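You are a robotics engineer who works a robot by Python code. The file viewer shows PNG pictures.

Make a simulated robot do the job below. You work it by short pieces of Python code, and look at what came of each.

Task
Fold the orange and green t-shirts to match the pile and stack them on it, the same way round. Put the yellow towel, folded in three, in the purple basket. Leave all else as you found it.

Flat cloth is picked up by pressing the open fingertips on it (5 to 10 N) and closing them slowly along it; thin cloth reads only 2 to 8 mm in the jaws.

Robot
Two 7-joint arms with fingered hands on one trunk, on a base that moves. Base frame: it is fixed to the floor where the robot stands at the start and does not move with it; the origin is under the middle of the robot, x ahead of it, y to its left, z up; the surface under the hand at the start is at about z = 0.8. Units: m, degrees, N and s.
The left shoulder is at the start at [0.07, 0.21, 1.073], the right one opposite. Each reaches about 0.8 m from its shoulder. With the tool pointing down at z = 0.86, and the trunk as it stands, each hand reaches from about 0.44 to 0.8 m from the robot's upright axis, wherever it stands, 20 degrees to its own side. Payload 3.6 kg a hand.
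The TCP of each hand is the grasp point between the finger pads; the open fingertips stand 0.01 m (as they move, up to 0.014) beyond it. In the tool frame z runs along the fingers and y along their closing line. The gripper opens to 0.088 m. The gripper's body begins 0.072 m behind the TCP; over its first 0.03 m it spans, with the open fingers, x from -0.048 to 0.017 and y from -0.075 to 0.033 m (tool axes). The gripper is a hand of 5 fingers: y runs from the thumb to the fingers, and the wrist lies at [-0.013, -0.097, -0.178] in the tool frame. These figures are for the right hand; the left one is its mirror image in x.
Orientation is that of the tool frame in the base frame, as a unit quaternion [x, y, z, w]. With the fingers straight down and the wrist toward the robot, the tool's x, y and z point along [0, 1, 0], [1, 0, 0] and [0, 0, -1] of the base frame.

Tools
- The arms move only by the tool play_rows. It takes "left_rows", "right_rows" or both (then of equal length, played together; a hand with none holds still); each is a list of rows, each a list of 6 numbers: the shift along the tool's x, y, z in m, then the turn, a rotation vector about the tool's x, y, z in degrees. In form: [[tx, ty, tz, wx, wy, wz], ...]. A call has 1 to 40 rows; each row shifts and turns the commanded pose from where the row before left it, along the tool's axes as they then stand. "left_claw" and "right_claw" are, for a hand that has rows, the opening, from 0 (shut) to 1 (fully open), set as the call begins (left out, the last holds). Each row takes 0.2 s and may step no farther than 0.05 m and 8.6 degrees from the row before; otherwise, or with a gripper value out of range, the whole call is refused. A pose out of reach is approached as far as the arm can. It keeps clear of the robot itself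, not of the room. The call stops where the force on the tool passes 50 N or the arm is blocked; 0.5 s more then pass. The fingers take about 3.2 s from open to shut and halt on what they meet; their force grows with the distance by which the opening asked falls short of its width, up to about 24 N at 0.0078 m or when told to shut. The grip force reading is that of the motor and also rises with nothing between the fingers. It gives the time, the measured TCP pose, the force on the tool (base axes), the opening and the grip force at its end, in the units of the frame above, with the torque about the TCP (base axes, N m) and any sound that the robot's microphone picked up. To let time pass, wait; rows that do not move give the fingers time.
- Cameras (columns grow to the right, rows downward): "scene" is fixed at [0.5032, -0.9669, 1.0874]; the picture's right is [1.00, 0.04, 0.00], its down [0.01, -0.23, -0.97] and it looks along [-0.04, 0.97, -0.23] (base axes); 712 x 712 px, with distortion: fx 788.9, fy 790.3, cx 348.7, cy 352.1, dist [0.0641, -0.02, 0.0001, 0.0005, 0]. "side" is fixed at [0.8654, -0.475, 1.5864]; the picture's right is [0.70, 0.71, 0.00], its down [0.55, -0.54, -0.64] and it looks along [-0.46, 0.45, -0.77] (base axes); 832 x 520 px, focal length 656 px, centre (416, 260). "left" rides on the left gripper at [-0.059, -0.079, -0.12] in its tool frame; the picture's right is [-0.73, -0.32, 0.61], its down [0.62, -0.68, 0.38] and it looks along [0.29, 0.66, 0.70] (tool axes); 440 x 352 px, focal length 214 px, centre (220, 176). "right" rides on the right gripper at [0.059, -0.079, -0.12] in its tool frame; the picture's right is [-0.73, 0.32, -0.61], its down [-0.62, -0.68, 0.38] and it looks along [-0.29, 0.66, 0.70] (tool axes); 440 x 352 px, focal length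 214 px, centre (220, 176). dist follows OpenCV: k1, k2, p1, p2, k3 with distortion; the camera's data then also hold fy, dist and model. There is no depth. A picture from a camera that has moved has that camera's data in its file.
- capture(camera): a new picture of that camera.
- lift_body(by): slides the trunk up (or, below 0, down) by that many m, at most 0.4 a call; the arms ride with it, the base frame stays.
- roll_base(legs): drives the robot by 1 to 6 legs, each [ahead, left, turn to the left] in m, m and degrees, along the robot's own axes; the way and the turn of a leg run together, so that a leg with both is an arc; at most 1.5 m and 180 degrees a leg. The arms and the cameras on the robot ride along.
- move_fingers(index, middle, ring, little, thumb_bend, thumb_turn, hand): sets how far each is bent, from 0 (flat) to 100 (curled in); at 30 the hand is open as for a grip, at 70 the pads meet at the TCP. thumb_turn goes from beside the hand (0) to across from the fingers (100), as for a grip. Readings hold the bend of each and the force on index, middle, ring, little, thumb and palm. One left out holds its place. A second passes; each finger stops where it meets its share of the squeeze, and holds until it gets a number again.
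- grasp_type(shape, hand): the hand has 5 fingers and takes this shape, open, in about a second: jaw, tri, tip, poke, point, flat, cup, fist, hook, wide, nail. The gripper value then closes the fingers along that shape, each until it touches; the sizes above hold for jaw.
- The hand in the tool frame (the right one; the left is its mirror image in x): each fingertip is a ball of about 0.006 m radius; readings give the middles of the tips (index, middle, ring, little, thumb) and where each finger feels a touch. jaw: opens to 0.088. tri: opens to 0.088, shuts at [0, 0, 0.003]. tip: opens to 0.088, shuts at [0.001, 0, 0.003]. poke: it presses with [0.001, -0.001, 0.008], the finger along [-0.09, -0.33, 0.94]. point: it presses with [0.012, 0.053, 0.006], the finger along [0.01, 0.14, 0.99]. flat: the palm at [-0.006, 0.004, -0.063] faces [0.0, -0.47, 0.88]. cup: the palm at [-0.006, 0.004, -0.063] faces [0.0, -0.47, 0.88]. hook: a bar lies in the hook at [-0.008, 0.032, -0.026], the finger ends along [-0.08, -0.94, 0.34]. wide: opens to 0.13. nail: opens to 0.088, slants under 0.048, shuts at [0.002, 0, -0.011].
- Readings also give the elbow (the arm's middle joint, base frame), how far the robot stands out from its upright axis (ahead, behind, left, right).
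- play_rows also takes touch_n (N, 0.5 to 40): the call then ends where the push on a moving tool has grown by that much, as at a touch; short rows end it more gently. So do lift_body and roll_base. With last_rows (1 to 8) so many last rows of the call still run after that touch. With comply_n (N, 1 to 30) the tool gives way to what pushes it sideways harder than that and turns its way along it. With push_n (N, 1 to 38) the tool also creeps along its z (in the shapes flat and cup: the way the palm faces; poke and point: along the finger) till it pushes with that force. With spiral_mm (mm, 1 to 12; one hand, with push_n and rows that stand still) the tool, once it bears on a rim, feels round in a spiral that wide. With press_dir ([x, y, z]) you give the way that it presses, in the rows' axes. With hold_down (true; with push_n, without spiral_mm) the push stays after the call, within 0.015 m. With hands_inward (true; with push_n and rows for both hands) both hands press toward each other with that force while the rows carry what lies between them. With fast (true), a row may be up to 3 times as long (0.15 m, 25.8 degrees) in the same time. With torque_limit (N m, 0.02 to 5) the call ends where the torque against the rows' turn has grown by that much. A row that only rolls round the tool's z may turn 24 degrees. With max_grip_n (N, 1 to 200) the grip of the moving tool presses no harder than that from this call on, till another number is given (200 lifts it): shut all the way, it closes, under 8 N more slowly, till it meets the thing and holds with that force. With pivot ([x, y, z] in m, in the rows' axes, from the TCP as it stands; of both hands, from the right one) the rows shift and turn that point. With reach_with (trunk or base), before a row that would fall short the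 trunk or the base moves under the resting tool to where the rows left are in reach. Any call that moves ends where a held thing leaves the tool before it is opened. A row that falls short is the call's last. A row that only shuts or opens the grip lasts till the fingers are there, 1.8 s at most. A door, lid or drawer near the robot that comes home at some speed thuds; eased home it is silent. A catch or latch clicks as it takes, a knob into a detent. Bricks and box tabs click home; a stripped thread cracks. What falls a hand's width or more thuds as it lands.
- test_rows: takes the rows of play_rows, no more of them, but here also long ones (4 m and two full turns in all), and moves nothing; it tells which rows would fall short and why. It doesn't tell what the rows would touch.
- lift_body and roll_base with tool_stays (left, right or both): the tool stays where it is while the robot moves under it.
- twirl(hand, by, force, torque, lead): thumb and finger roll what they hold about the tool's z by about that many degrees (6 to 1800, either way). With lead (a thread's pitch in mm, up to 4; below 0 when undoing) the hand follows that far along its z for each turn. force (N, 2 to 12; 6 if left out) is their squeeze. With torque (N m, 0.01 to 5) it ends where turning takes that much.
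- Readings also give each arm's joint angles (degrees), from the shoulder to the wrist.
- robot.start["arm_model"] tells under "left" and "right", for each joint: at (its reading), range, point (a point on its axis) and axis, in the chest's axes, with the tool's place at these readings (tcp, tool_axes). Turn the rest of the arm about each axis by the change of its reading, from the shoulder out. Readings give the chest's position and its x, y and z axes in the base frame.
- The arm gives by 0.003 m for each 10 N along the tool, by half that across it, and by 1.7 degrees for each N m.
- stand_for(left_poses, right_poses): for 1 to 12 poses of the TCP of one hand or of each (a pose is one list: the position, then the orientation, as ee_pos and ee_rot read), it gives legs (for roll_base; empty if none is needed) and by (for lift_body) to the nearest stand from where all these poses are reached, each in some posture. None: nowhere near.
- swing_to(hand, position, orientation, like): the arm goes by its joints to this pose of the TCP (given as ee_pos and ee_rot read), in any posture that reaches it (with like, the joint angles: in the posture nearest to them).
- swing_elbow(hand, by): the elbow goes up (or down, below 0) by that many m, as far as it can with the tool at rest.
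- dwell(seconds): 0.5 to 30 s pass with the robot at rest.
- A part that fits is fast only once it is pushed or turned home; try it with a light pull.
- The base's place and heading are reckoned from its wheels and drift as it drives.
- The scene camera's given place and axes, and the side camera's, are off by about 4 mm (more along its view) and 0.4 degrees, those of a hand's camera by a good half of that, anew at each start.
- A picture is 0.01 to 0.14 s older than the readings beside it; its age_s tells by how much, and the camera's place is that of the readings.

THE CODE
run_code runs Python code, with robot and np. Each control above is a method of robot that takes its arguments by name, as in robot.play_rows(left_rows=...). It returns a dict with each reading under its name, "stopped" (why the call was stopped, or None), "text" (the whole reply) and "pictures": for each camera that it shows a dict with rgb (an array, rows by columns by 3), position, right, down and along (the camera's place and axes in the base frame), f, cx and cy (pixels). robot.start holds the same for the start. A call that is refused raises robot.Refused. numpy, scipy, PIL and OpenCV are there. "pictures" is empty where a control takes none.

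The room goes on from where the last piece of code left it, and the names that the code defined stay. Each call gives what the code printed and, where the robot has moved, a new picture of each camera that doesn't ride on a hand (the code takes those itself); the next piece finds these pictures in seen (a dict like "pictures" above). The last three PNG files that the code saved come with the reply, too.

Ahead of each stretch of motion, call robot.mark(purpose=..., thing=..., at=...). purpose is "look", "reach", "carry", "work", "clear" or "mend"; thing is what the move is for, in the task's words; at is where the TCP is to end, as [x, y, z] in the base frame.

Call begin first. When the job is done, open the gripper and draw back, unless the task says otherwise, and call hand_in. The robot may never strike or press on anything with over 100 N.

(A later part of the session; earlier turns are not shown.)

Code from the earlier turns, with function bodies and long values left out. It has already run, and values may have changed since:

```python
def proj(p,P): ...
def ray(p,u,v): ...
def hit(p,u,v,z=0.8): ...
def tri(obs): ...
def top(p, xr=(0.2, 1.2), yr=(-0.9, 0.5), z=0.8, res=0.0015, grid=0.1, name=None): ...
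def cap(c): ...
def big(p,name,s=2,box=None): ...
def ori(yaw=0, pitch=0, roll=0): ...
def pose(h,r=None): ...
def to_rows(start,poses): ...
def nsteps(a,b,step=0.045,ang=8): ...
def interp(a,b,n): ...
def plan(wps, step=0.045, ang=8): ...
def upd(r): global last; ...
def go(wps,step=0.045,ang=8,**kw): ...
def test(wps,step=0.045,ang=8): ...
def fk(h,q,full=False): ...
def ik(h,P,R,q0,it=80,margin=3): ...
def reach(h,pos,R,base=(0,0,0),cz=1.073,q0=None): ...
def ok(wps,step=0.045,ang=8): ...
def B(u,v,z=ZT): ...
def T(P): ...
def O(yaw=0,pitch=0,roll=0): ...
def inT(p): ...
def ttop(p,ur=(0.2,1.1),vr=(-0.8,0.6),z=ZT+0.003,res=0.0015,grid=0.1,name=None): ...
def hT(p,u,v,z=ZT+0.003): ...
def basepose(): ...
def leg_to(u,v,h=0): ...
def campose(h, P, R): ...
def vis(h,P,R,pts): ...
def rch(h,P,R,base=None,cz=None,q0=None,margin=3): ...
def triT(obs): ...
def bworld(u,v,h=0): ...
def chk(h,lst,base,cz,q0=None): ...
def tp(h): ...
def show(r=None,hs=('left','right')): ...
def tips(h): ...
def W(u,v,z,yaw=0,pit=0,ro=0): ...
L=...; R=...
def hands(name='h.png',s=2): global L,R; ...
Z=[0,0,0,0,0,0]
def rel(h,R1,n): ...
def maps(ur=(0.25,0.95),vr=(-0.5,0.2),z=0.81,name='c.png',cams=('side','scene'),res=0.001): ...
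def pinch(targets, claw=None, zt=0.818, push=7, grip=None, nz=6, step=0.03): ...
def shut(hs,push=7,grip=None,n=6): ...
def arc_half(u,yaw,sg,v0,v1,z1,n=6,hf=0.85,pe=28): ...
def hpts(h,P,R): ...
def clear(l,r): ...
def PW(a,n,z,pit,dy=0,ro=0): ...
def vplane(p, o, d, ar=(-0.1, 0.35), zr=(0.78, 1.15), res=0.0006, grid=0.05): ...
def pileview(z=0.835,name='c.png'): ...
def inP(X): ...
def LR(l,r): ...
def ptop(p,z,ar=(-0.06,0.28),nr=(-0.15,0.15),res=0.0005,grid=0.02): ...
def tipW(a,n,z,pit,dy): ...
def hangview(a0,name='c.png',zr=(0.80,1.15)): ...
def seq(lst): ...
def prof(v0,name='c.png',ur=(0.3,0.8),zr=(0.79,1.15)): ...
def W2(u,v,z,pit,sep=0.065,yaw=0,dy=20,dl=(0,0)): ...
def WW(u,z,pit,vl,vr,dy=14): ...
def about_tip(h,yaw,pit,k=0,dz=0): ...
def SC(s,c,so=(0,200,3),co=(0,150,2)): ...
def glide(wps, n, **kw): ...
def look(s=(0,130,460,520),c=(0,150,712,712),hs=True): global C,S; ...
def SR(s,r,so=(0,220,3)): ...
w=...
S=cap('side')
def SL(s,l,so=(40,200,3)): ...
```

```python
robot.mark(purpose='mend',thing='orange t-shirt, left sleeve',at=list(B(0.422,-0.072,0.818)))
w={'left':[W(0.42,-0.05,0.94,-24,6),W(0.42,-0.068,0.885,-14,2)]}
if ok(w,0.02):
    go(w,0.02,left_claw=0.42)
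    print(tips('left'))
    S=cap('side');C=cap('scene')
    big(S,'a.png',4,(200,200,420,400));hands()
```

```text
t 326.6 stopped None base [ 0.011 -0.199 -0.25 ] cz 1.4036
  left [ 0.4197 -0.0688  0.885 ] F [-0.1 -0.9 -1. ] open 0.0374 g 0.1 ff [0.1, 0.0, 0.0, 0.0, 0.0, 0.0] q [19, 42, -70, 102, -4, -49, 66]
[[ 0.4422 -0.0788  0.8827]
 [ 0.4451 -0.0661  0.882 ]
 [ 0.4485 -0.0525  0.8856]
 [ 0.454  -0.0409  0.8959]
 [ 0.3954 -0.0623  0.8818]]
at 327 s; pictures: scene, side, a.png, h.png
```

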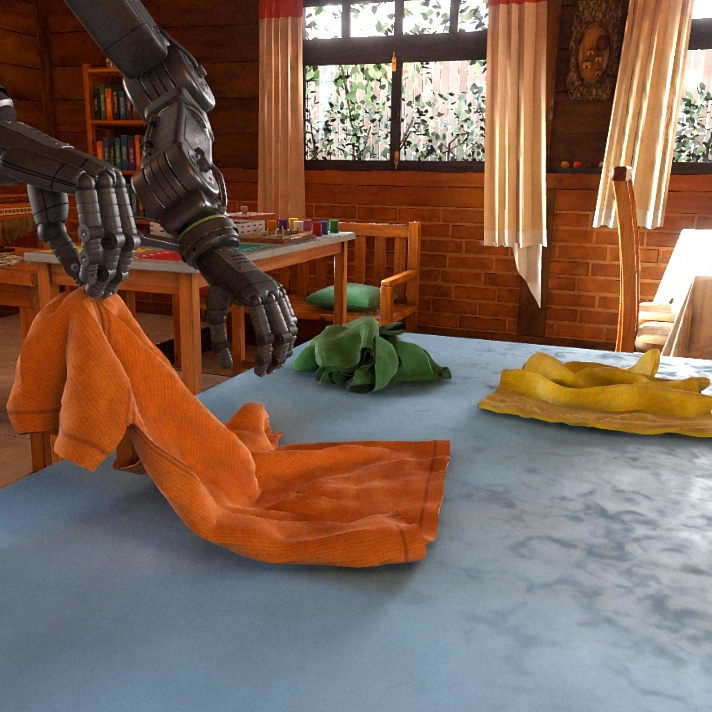

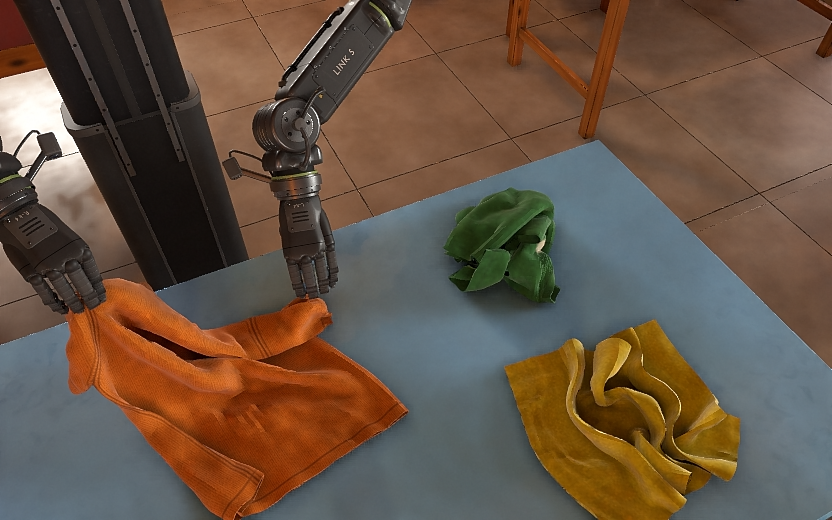

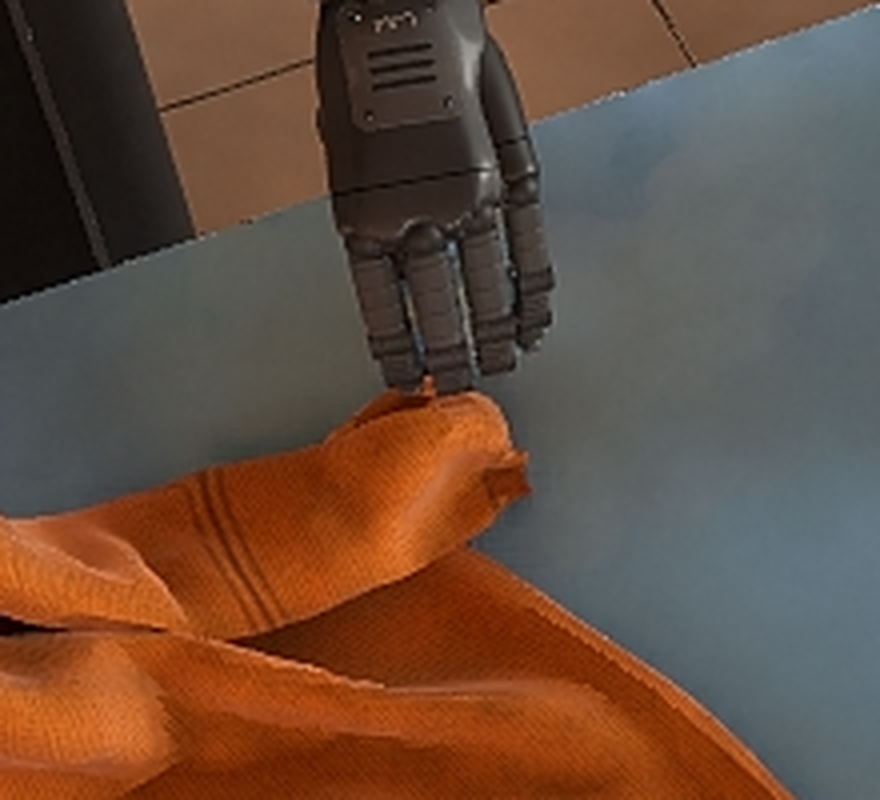

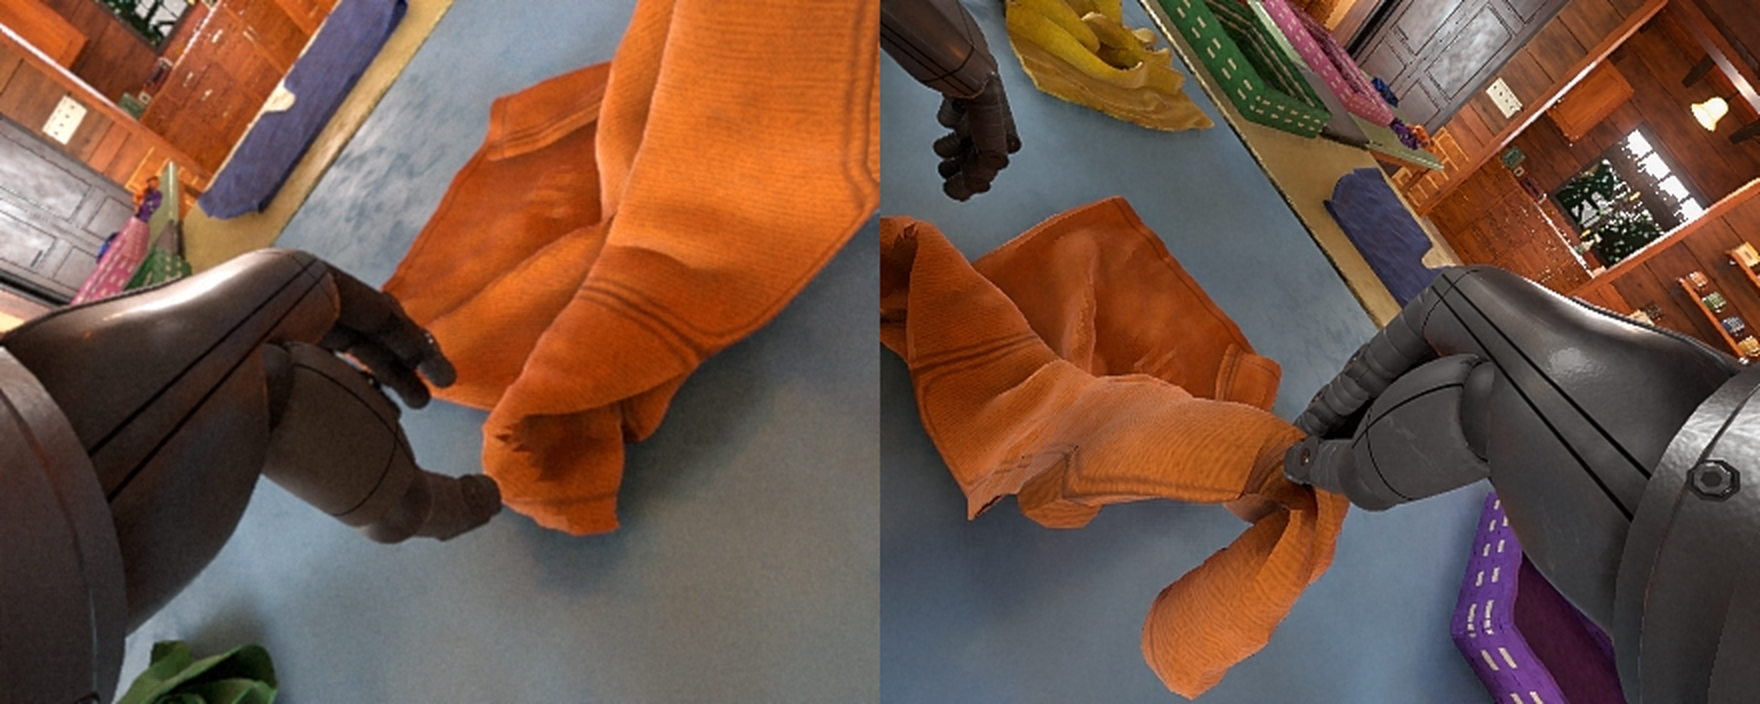

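```python
print(triT([(S,470/4+200,400/4+200),(L,510/2,432/2)]),triT([(C,252,405),(L,510/2,432/2)]))
print(triT([(S,428/4+200,380/4+200),(L,617/2,530/2)]))
for px in [(617,530),(545,525),(622,440),(645,440),(685,380),(490,410),(430,392)]: print(px,hT(L,px[0]/2,px[1]/2,0.81))
ttop(L,(0.32,0.54),(-0.2,0.02),0.82,0.0004,0.02,'a.png');
```

```text
(array([ 0.427 , -0.0691,  0.8501]), array([0.0084, 0.0084])) (array([ 0.4243, -0.0785,  0.8523]), array([0.0006, 0.0006]))
(array([ 0.3831, -0.0706,  0.8124]), array([0.0049, 0.0049]))
(617, 530) [ 0.3837 -0.0752  0.81  ]
(545, 525) [ 0.4065 -0.0529  0.81  ]
(622, 440) [ 0.4069 -0.1047  0.81  ]
(645, 440) [ 0.3997 -0.1109  0.81  ]
(685, 380) [ 0.4044 -0.1413  0.81  ]
(490, 410) [ 0.4723 -0.0703  0.81  ]
(430, 392) [ 0.5182 -0.0494  0.81  ]
at 327 s; pictures: a.png
```

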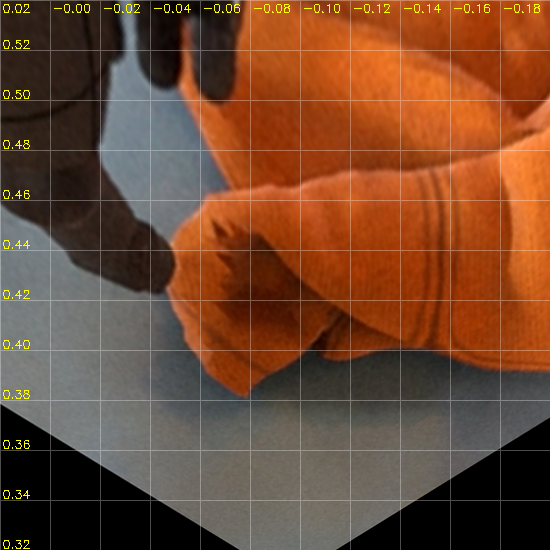

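```python
w={'left':[W(0.42,-0.071,0.84,-14,2),W(0.42,-0.071,0.817,-14,2)]}
go(w,0.025)
upd(robot.play_rows(left_rows=[Z]*5,push_n=7));show(hs=('left',))
shut(['left'],grip=12)
robot.mark(purpose='mend',thing='orange t-shirt, hang by sleeve and shoulder',at=list(B(0.47,0.02,0.99)))
w={'left':[W(0.42,-0.055,0.87,-14,4),W(0.46,0.01,0.98,-14,10)],'right':[W(0.44,-0.305,1.0,24,12),W(0.47,-0.325,1.03,24,12)]}
if ok(w,0.03):
    go(w,0.03);hands()
```

```text
t 327.8 stopped None base [ 0.011 -0.199 -0.25 ] cz 1.4036
  left [ 0.4202 -0.0703  0.8174] F [-0.3 -0.5 -0.3] open 0.0374 g 0.0 ff [0.0, 0.0, 0.0, 0.0, 0.1, 0.1] q [16, 34, -69, 86, -11, -39, 69]
t 329.5 stopped None base [ 0.011 -0.199 -0.25 ] cz 1.4037
  left [ 0.4204 -0.0711  0.8119] F [-1.2  0.8  6.7] open 0.0365 g 0.0 ff [0.0, 0.0, 0.0, 0.1, 0.0, 0.1] q [16, 33, -68, 84, -12, -37, 69]
t 332.8 stopped None base [ 0.011 -0.199 -0.25 ] cz 1.4037
  left [ 0.421  -0.0716  0.8128] F [ 1.4 -1.1  6.8] open 0.0 g 11.7 ff [0.0, 0.0, 0.1, 0.0, 0.1, 0.1] q [16, 34, -68, 84, -11, -38, 69]
t 335.9 stopped None base [ 0.011 -0.199 -0.25 ] cz 1.4033
  left [0.4602 0.0097 0.9772] F [-0.1 -1.7 -1.4] open 0.0 g 11.6 ff [0.0, 0.1, 0.0, 0.0, 0.0, 0.0] q [22, 59, -63, 115, 3, -43, 65]
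  right [ 0.4693 -0.3234  1.0296] F [-0.4 -0.1 -0.3] open 0.0 g 12.2 ff [0.1, 0.1, 0.0, 0.1, 0.0, 0.1] q [32, 52, -68, 120, 10, -50, 56]
at 336 s; pictures: scene, side, h.png
```

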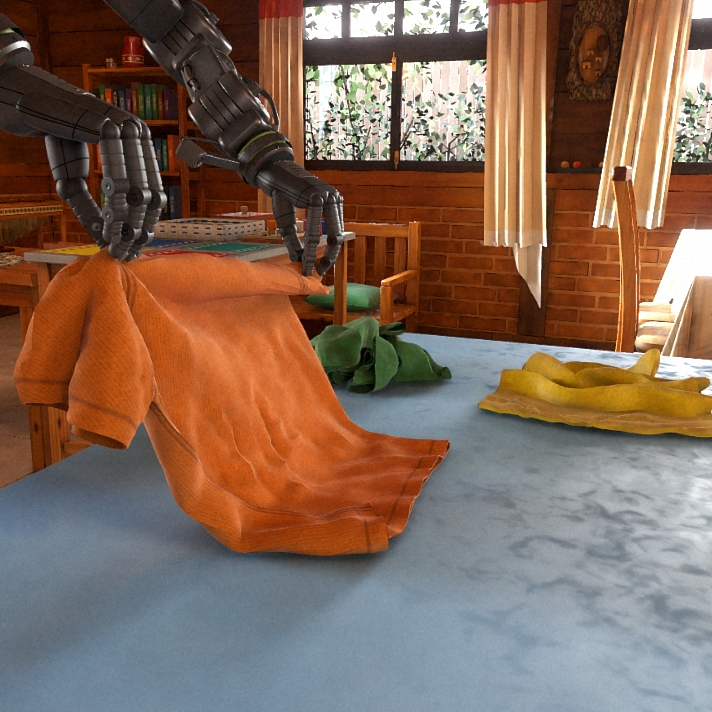

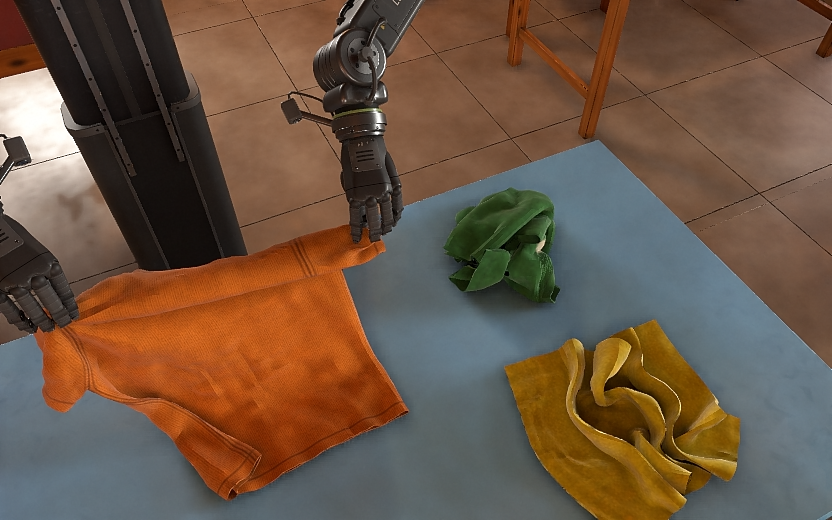

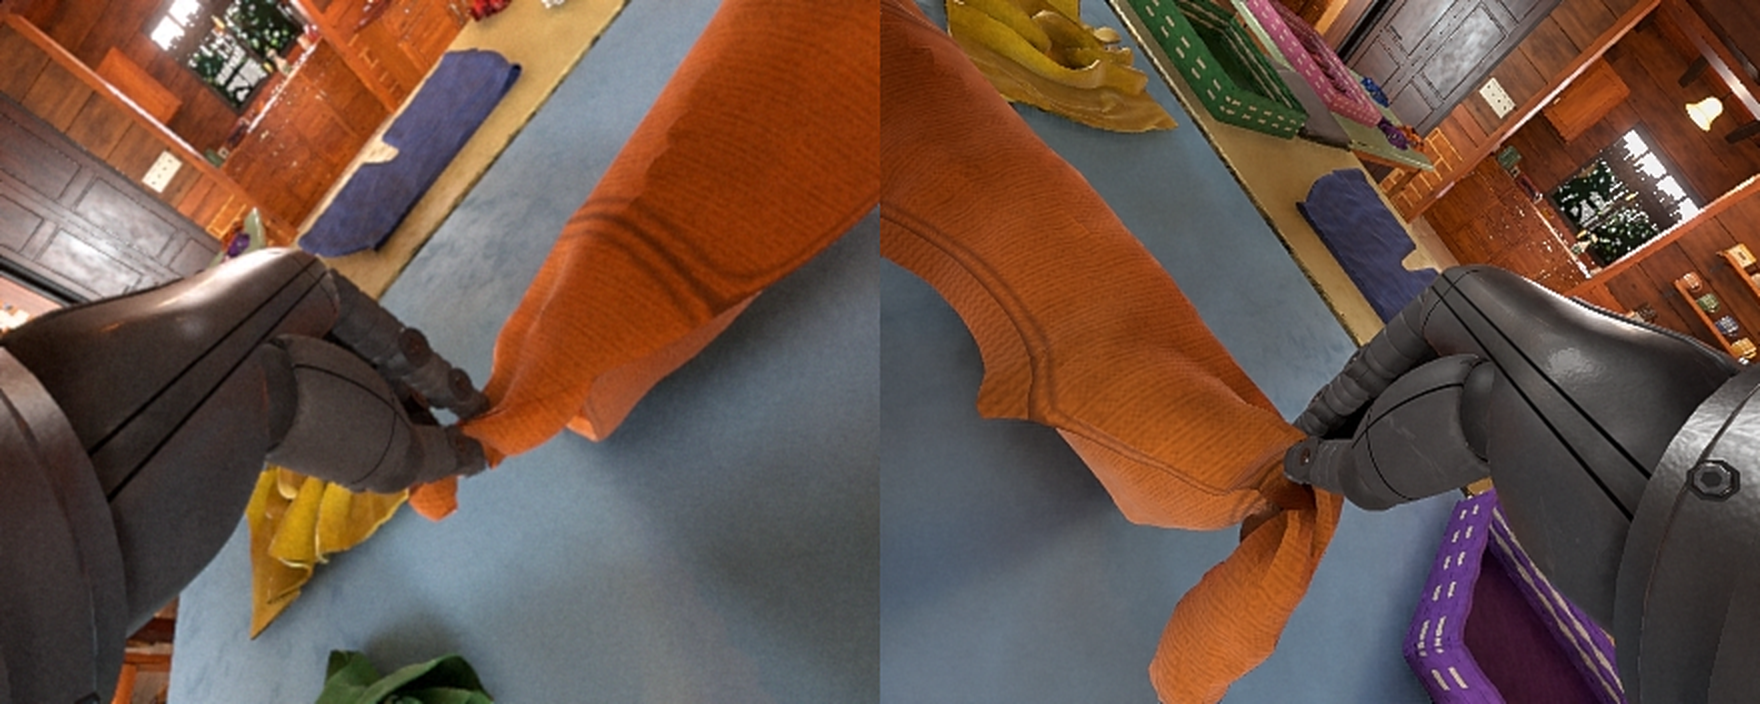

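```python
robot.mark(purpose='mend',thing='orange t-shirt, lay it flat face down',at=list(B(0.385,-0.345,0.83)))
upd(robot.roll_base(legs=[leg_to(0.10,-0.19,0)] if not isinstance(leg_to(0.10,-0.19,0)[0],(list,tuple)) else leg_to(0.10,-0.19,0)));show()
pr=[(0.62,1.16,16),(0.70,1.26,22),(0.80,1.265,30),(0.845,1.25,33),(0.835,1.195,33),(0.74,1.15,26),(0.60,1.04,16),(0.49,0.955,10)]
dl=[(0,-0.06),(0,-0.07),(0,-0.07),(0,-0.07),(0,-0.07),(0.02,-0.065),(0.04,-0.055),(0.055,-0.04)]
w={'left':[W(u+a,-0.008,z+b,-14,p) for (u,z,p),(a,b) in zip(pr,dl)],'right':[W(u,-0.345,z,30,p) for u,z,p in pr]}
print(len(plan(w,0.033)['left_rows']))
if ok(w,0.033):
    go(w,0.033);hands()
```

```text
t 338.2 stopped None base [ 0.1   -0.194 -0.05 ] cz 1.4033
  left [0.5466 0.0205 0.9773] F [ 0.8 -1.  -1.2] open 0.0 g 12.2 ff [0.0, 0.1, 0.0, 0.0, 0.0, 0.1] q [22, 59, -63, 115, 2, -43, 65]
  right [ 0.5565 -0.3127  1.0305] F [ 0.2 -0.2 -0.3] open 0.0 g 11.9 ff [0.1, 0.1, 0.1, 0.0, 0.0, 0.0] q [32, 52, -68, 120, 10, -50, 56]
32
t 345.6 stopped None base [ 0.1   -0.194 -0.05 ] cz 1.4035
  left [ 0.5466 -0.009   0.9151] F [-0.3 -2.  -0.6] open 0.0 g 11.5 ff [0.0, 0.0, 0.0, 0.0, 0.1, 0.1] q [10, 46, -53, 103, -4, -39, 58]
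  right [ 0.4911 -0.3446  0.9549] F [ 0.3  0.2 -0.4] open 0.0 g 11.6 ff [0.0, 0.0, 0.0, 0.1, 0.1, 0.1] q [8, 54, -55, 117, 4, -36, 45]
at 346 s; pictures: scene, side, h.png
```

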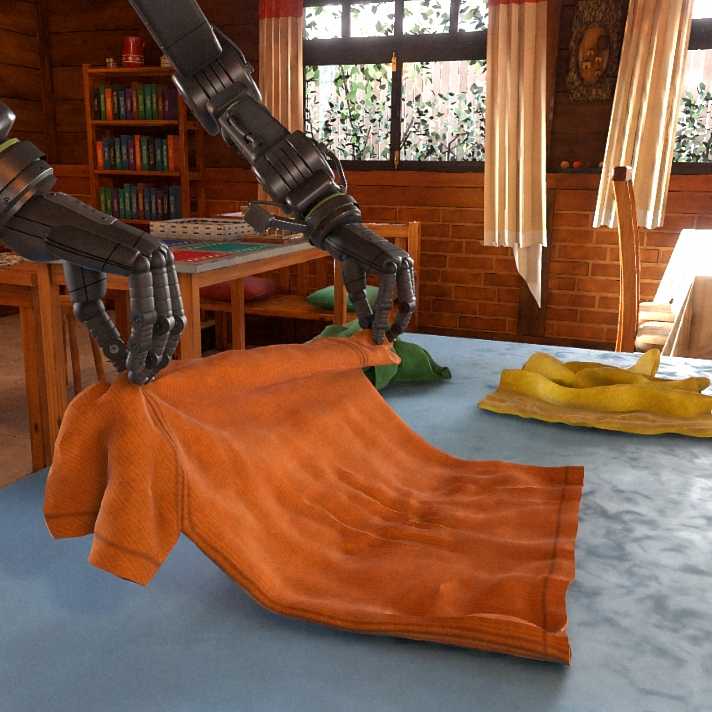

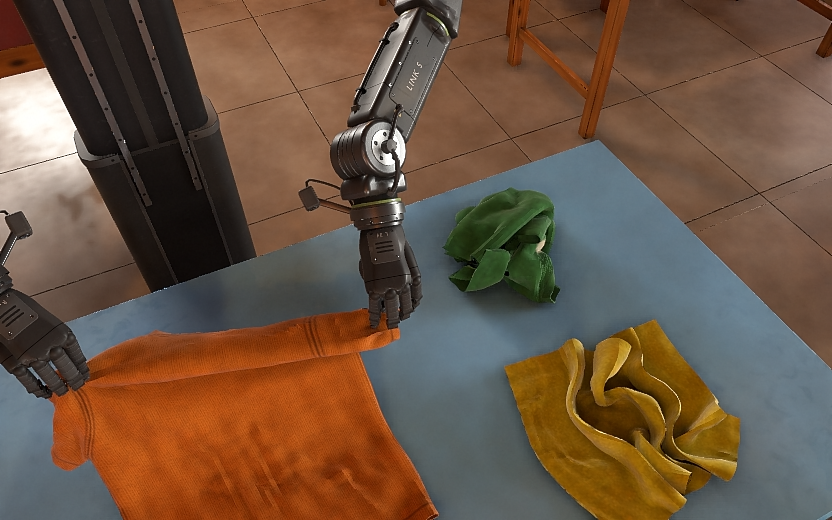

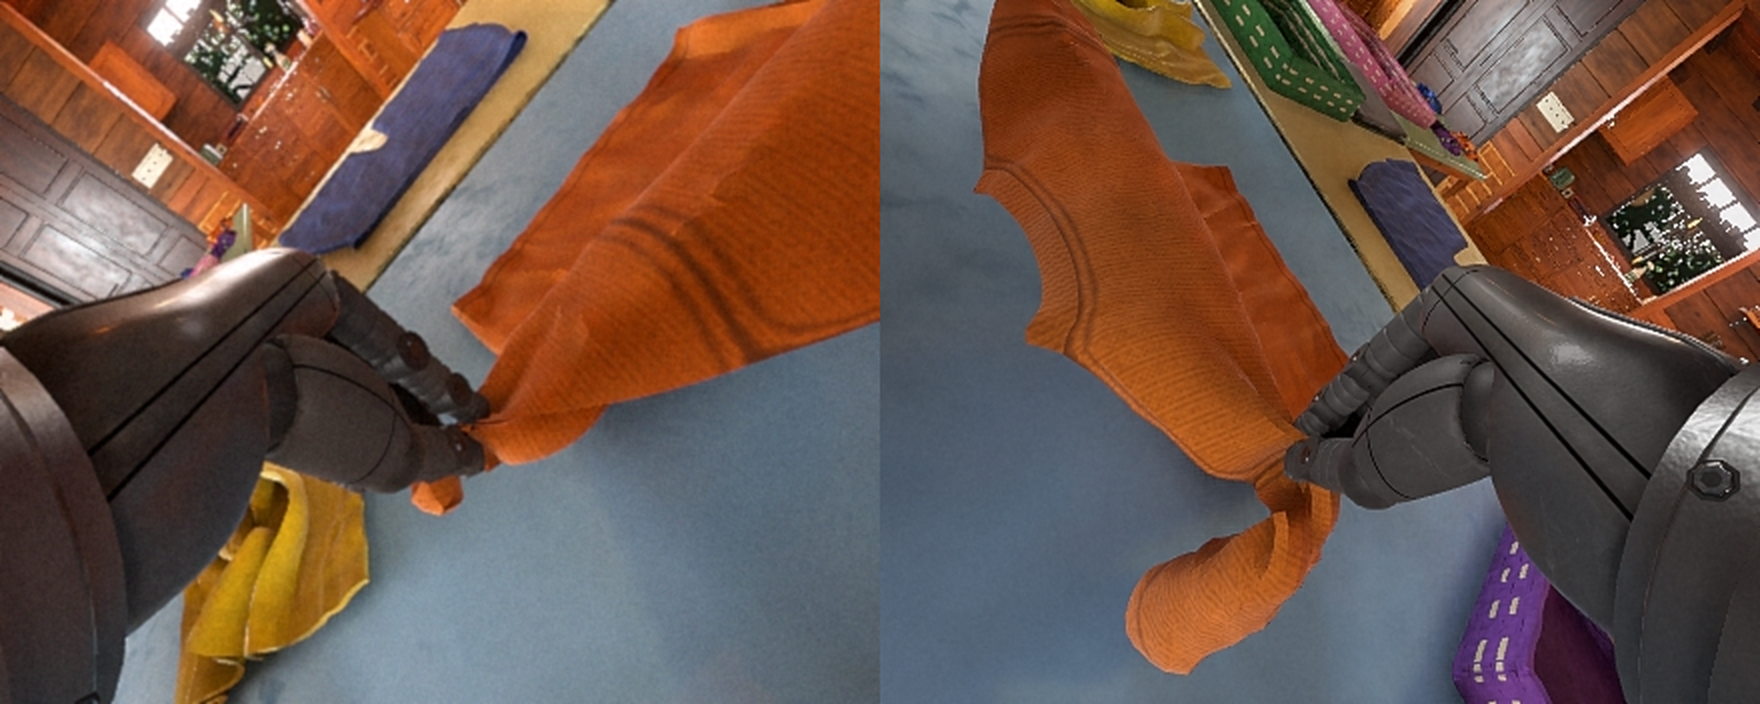

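```python
for z in (0.84,0.86,0.88,0.90):
    a=hT(R,(1028-880)/2,170,z);b=hT(R,(975-880)/2,95,z);print(z,a,b,np.linalg.norm(a-b),hT(R,(1188-880)/2,337,z))
S=cap('side');C=cap('scene')
big(S,'a.png',3,(0,250,460,520))
print(triT([(C,52,540),(R,(1188-880)/2,337)]))
maps((0.22,0.85),(-0.5,0.15),0.808)
```

```text
0.84 [ 0.472  -0.2313  0.84  ] [ 0.4836 -0.1338  0.84  ] 0.09818762651169444 [ 0.4669 -0.4079  0.84  ]
0.86 [ 0.4632 -0.2414  0.86  ] [ 0.4738 -0.1528  0.86  ] 0.08923183288490717 [ 0.4586 -0.4019  0.86  ]
0.88 [ 0.4544 -0.2515  0.88  ] [ 0.4639 -0.1718  0.88  ] 0.08026418877681377 [ 0.4502 -0.3959  0.88  ]
0.9 [ 0.4456 -0.2616  0.9   ] [ 0.454  -0.1908  0.9   ] 0.07129656373206215 [ 0.4419 -0.3899  0.9   ]
(array([ 0.4574, -0.4009,  0.8631]), array([0.0001, 0.0001]))
at 347 s; pictures: a.png, c.png
```

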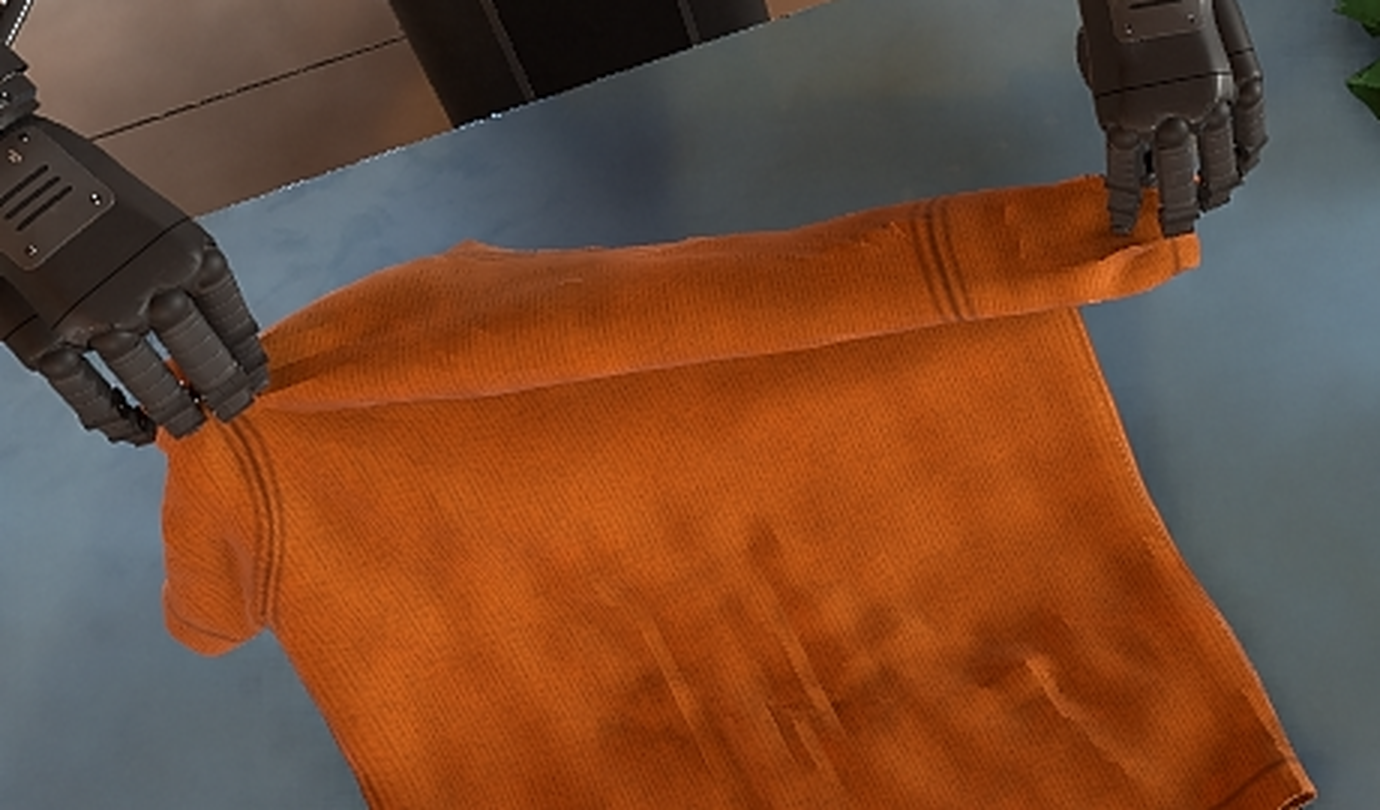

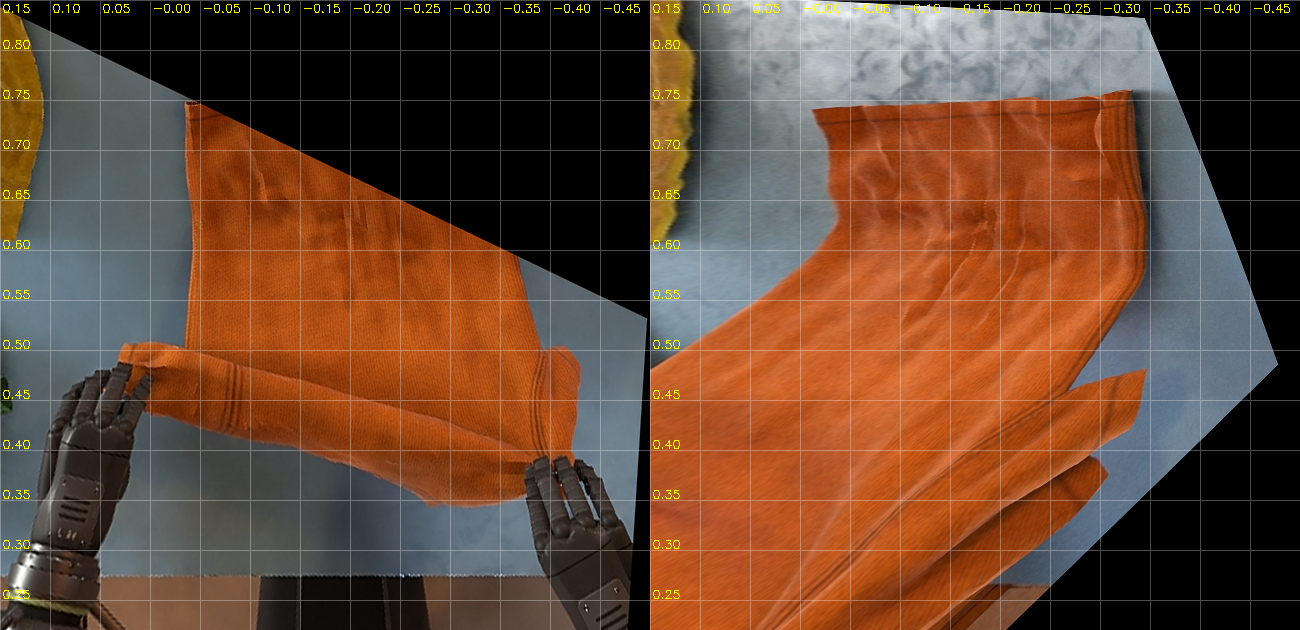

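```python
w={'right':[W(0.42,-0.347,0.908,26,2),W(0.372,-0.347,0.875,20,-6),W(0.372,-0.345,0.845,16,-6),W(0.378,-0.345,0.822,14,0)],
   'left':[W(0.49,-0.008,0.888,-14,2),W(0.45,-0.006,0.866,-14,-6),W(0.45,-0.004,0.842,-14,-6),W(0.456,-0.004,0.822,-14,0)]}
if ok(w,0.02):
    go(w,0.02);hands();maps((0.22,0.85),(-0.5,0.15),0.808)
```

```text
t 349.8 stopped None base [ 0.1   -0.194 -0.05 ] cz 1.4034
  right [ 0.378  -0.3448  0.8215] F [0.7 1.  0.9] open 0.0 g 12.2 ff [0.0, 0.1, 0.0, 0.0, 0.1, 0.0] q [-12, 40, -51, 102, -23, -40, 64]
  left [ 0.4561 -0.0031  0.8219] F [-1.7 -2.7 -0.3] open 0.0 g 12.0 ff [0.1, 0.0, 0.0, 0.0, 0.0, 0.0] q [2, 42, -56, 95, -9, -36, 61]
at 350 s; pictures: scene, side, h.png, c.png
```

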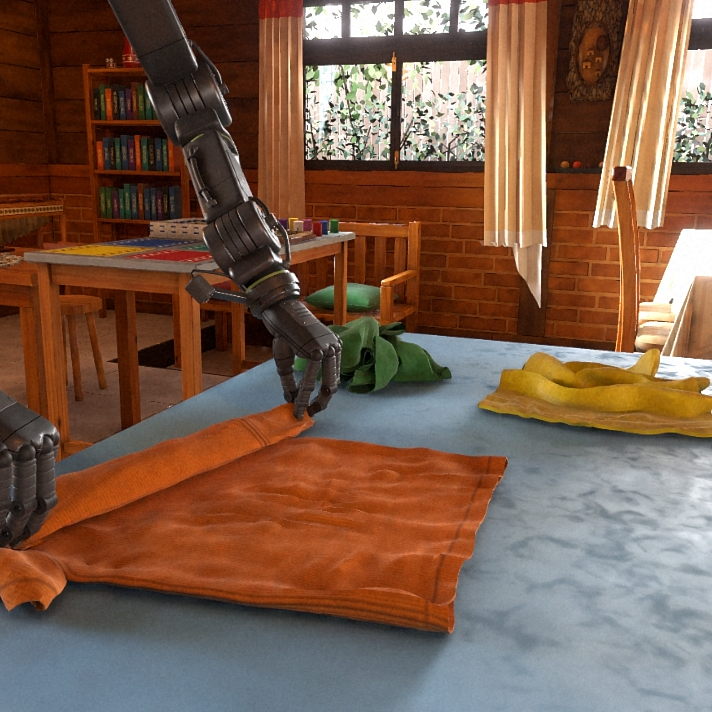

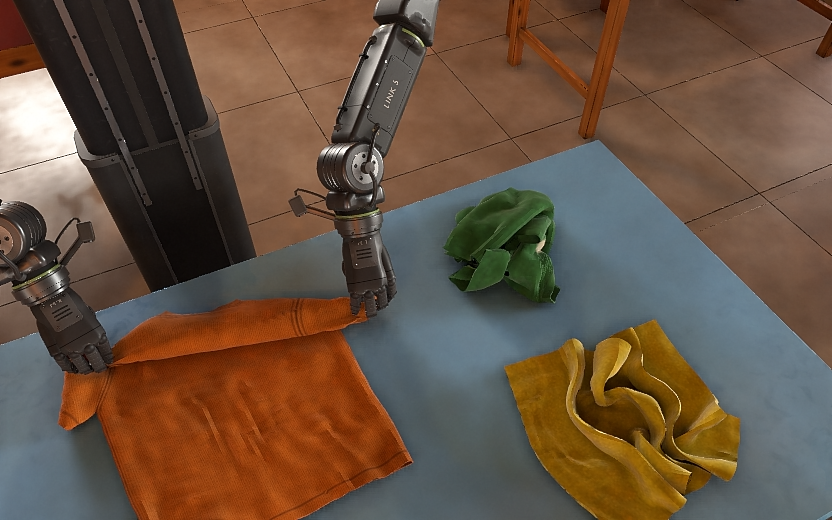

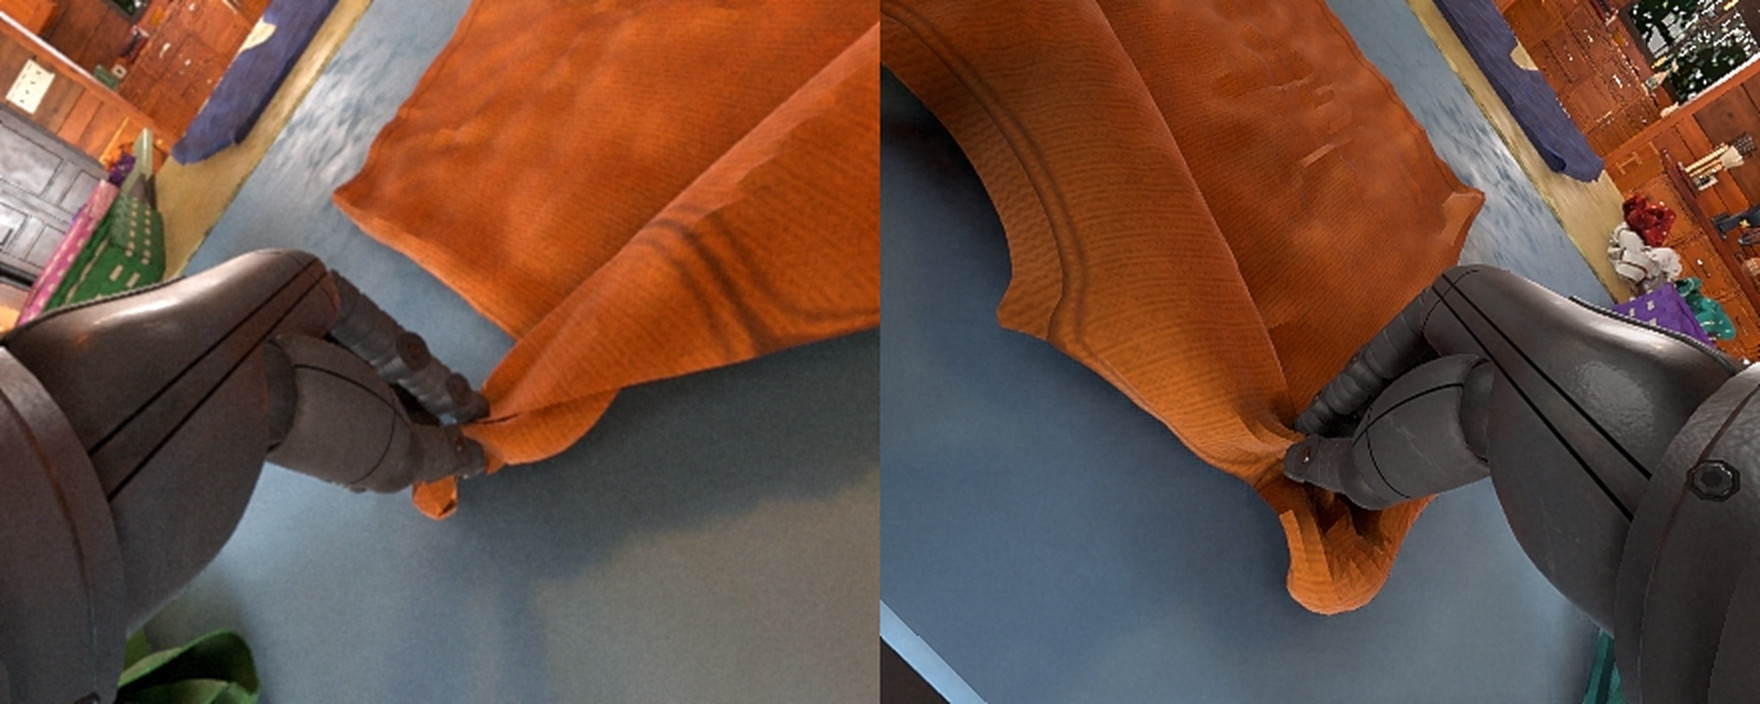

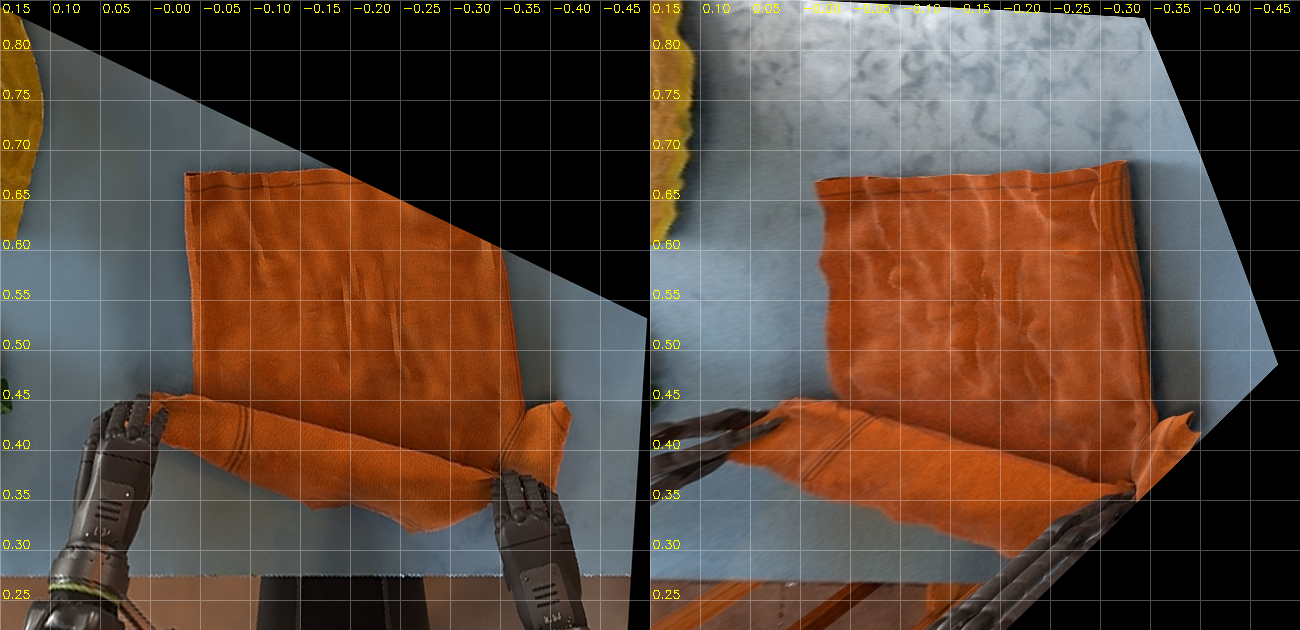

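```python
w={'right':[W(0.36,-0.345,0.83,14,-4),W(0.343,-0.345,0.822,14,-2)],
   'left':[W(0.42,0.0,0.832,-14,-4),W(0.392,0.002,0.822,-14,-2)]}
if ok(w,0.012):
    go(w,0.012)
    glide({'right':W(0.34,-0.346,0.824,14,0)},6,right_claw=0.4)
    go({'right':[W(0.34,-0.355,0.87,18,0),W(0.37,-0.39,0.92,30,2)]},0.03)
    hands();maps((0.22,0.85),(-0.5,0.15),0.808)
```

```text
t 351.9 stopped None base [ 0.1   -0.194 -0.05 ] cz 1.4027
  right [ 0.3427 -0.3445  0.8218] F [0.4 0.7 0.4] open 0.0 g 11.6 ff [0.0, 0.1, 0.0, 0.0, 0.0, 0.1] q [-17, 41, -51, 105, -25, -41, 65]
  left [0.3913 0.0017 0.822 ] F [-1.  -2.7 -0.3] open 0.0 g 12.0 ff [0.1, 0.1, 0.0, 0.0, 0.0, 0.1] q [-7, 46, -56, 102, -17, -38, 66]
t 353.6 stopped None base [ 0.1   -0.194 -0.05 ] cz 1.4027
  right [ 0.3403 -0.3461  0.824 ] F [ 0.2  0.3 -0.4] open 0.0348 g 0.2 ff [0.0, 0.0, 0.0, 0.0, 0.1, 0.0] q [-19, 40, -50, 105, -30, -40, 68]
t 355.7 stopped None base [ 0.1   -0.194 -0.05 ] cz 1.404
  right [ 0.3702 -0.3907  0.92  ] F [-0.1 -0.4 -0.7] open 0.0348 g 0.1 ff [0.0, 0.1, 0.1, 0.0, 0.0, 0.1] q [-12, 64, -52, 124, -11, -34, 57]
at 356 s; pictures: scene, side, h.png, c.png
```

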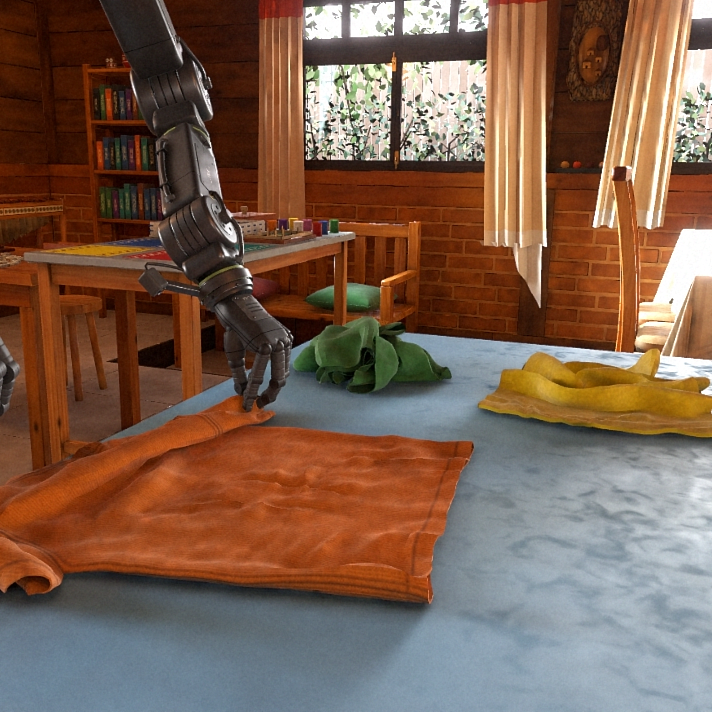

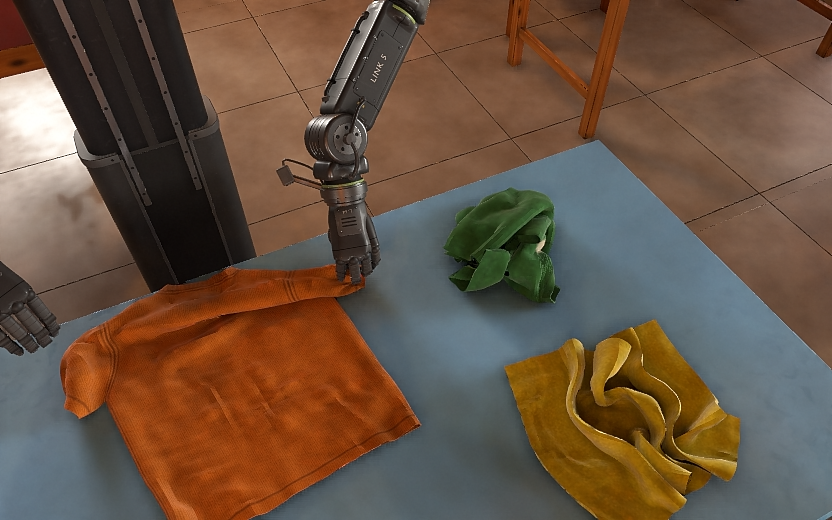

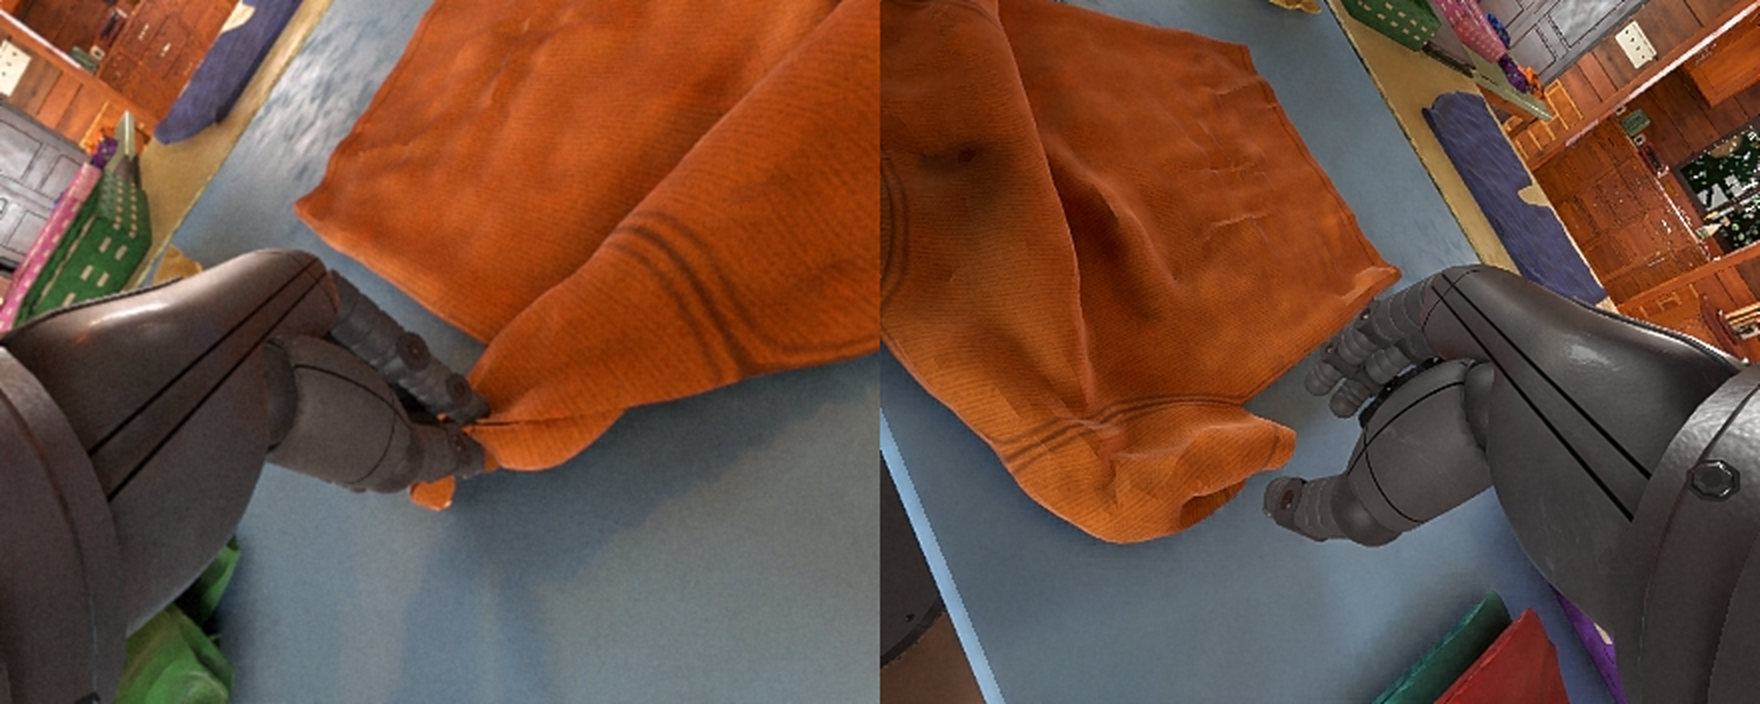

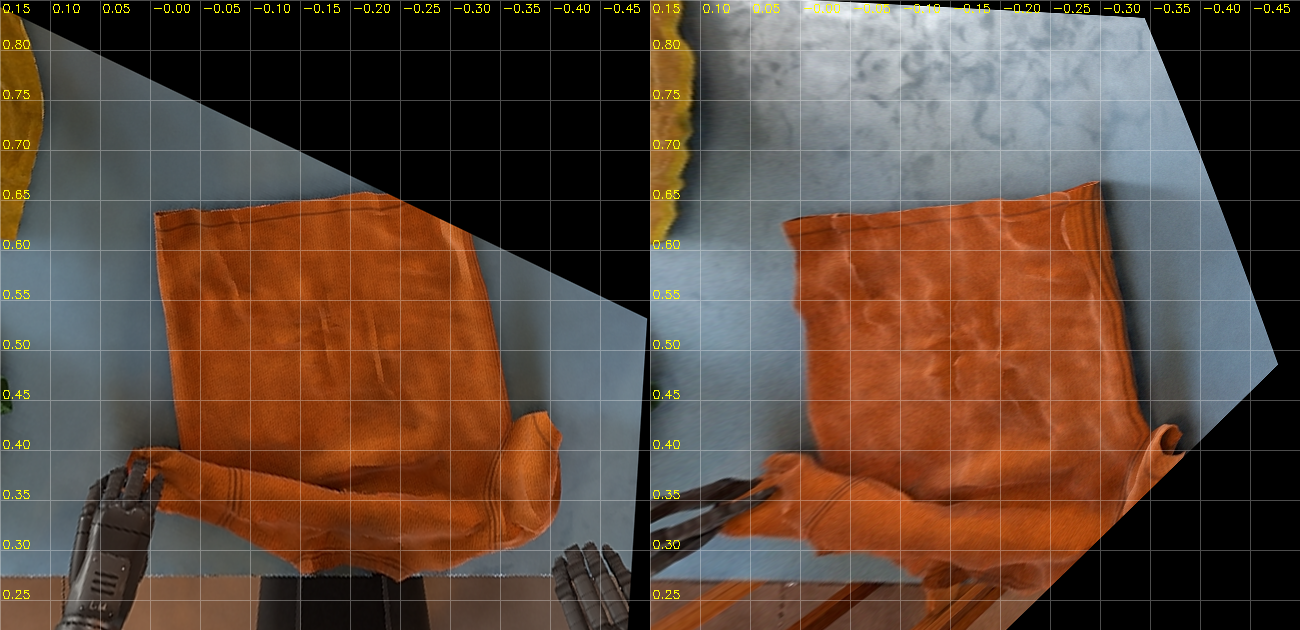

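```python
robot.mark(purpose='clear',thing='orange t-shirt, left sleeve',at=list(B(0.42,0.04,0.92)))
glide({'left':W(0.39,0.004,0.826,-14,0)},6,left_claw=0.42)
go({'left':[W(0.39,0.015,0.87,-18,0),W(0.44,0.05,0.93,-35,2)]},0.03)
S=cap('side');C=cap('scene')
big(S,'a.png',3,(0,230,460,520))
hands();maps((0.22,0.85),(-0.5,0.15),0.808)
```

```text
t 357.2 stopped None base [ 0.1   -0.194 -0.05 ] cz 1.404
  left [0.3902 0.0044 0.8254] F [-0.5 -0.3 -0.2] open 0.0374 g 0.0 ff [0.0, 0.0, 0.0, 0.0, 0.1, 0.1] q [-9, 46, -54, 102, -20, -36, 69]
t 358.8 stopped None base [ 0.1   -0.194 -0.05 ] cz 1.404
  left [0.4395 0.0504 0.9303] F [-0.4 -0.8 -1.2] open 0.0374 g 0.1 ff [0.0, 0.0, 0.0, 0.1, 0.1, 0.0] q [10, 70, -64, 116, 10, -23, 44]
at 359 s; pictures: scene, side, a.png, h.png, c.png
```

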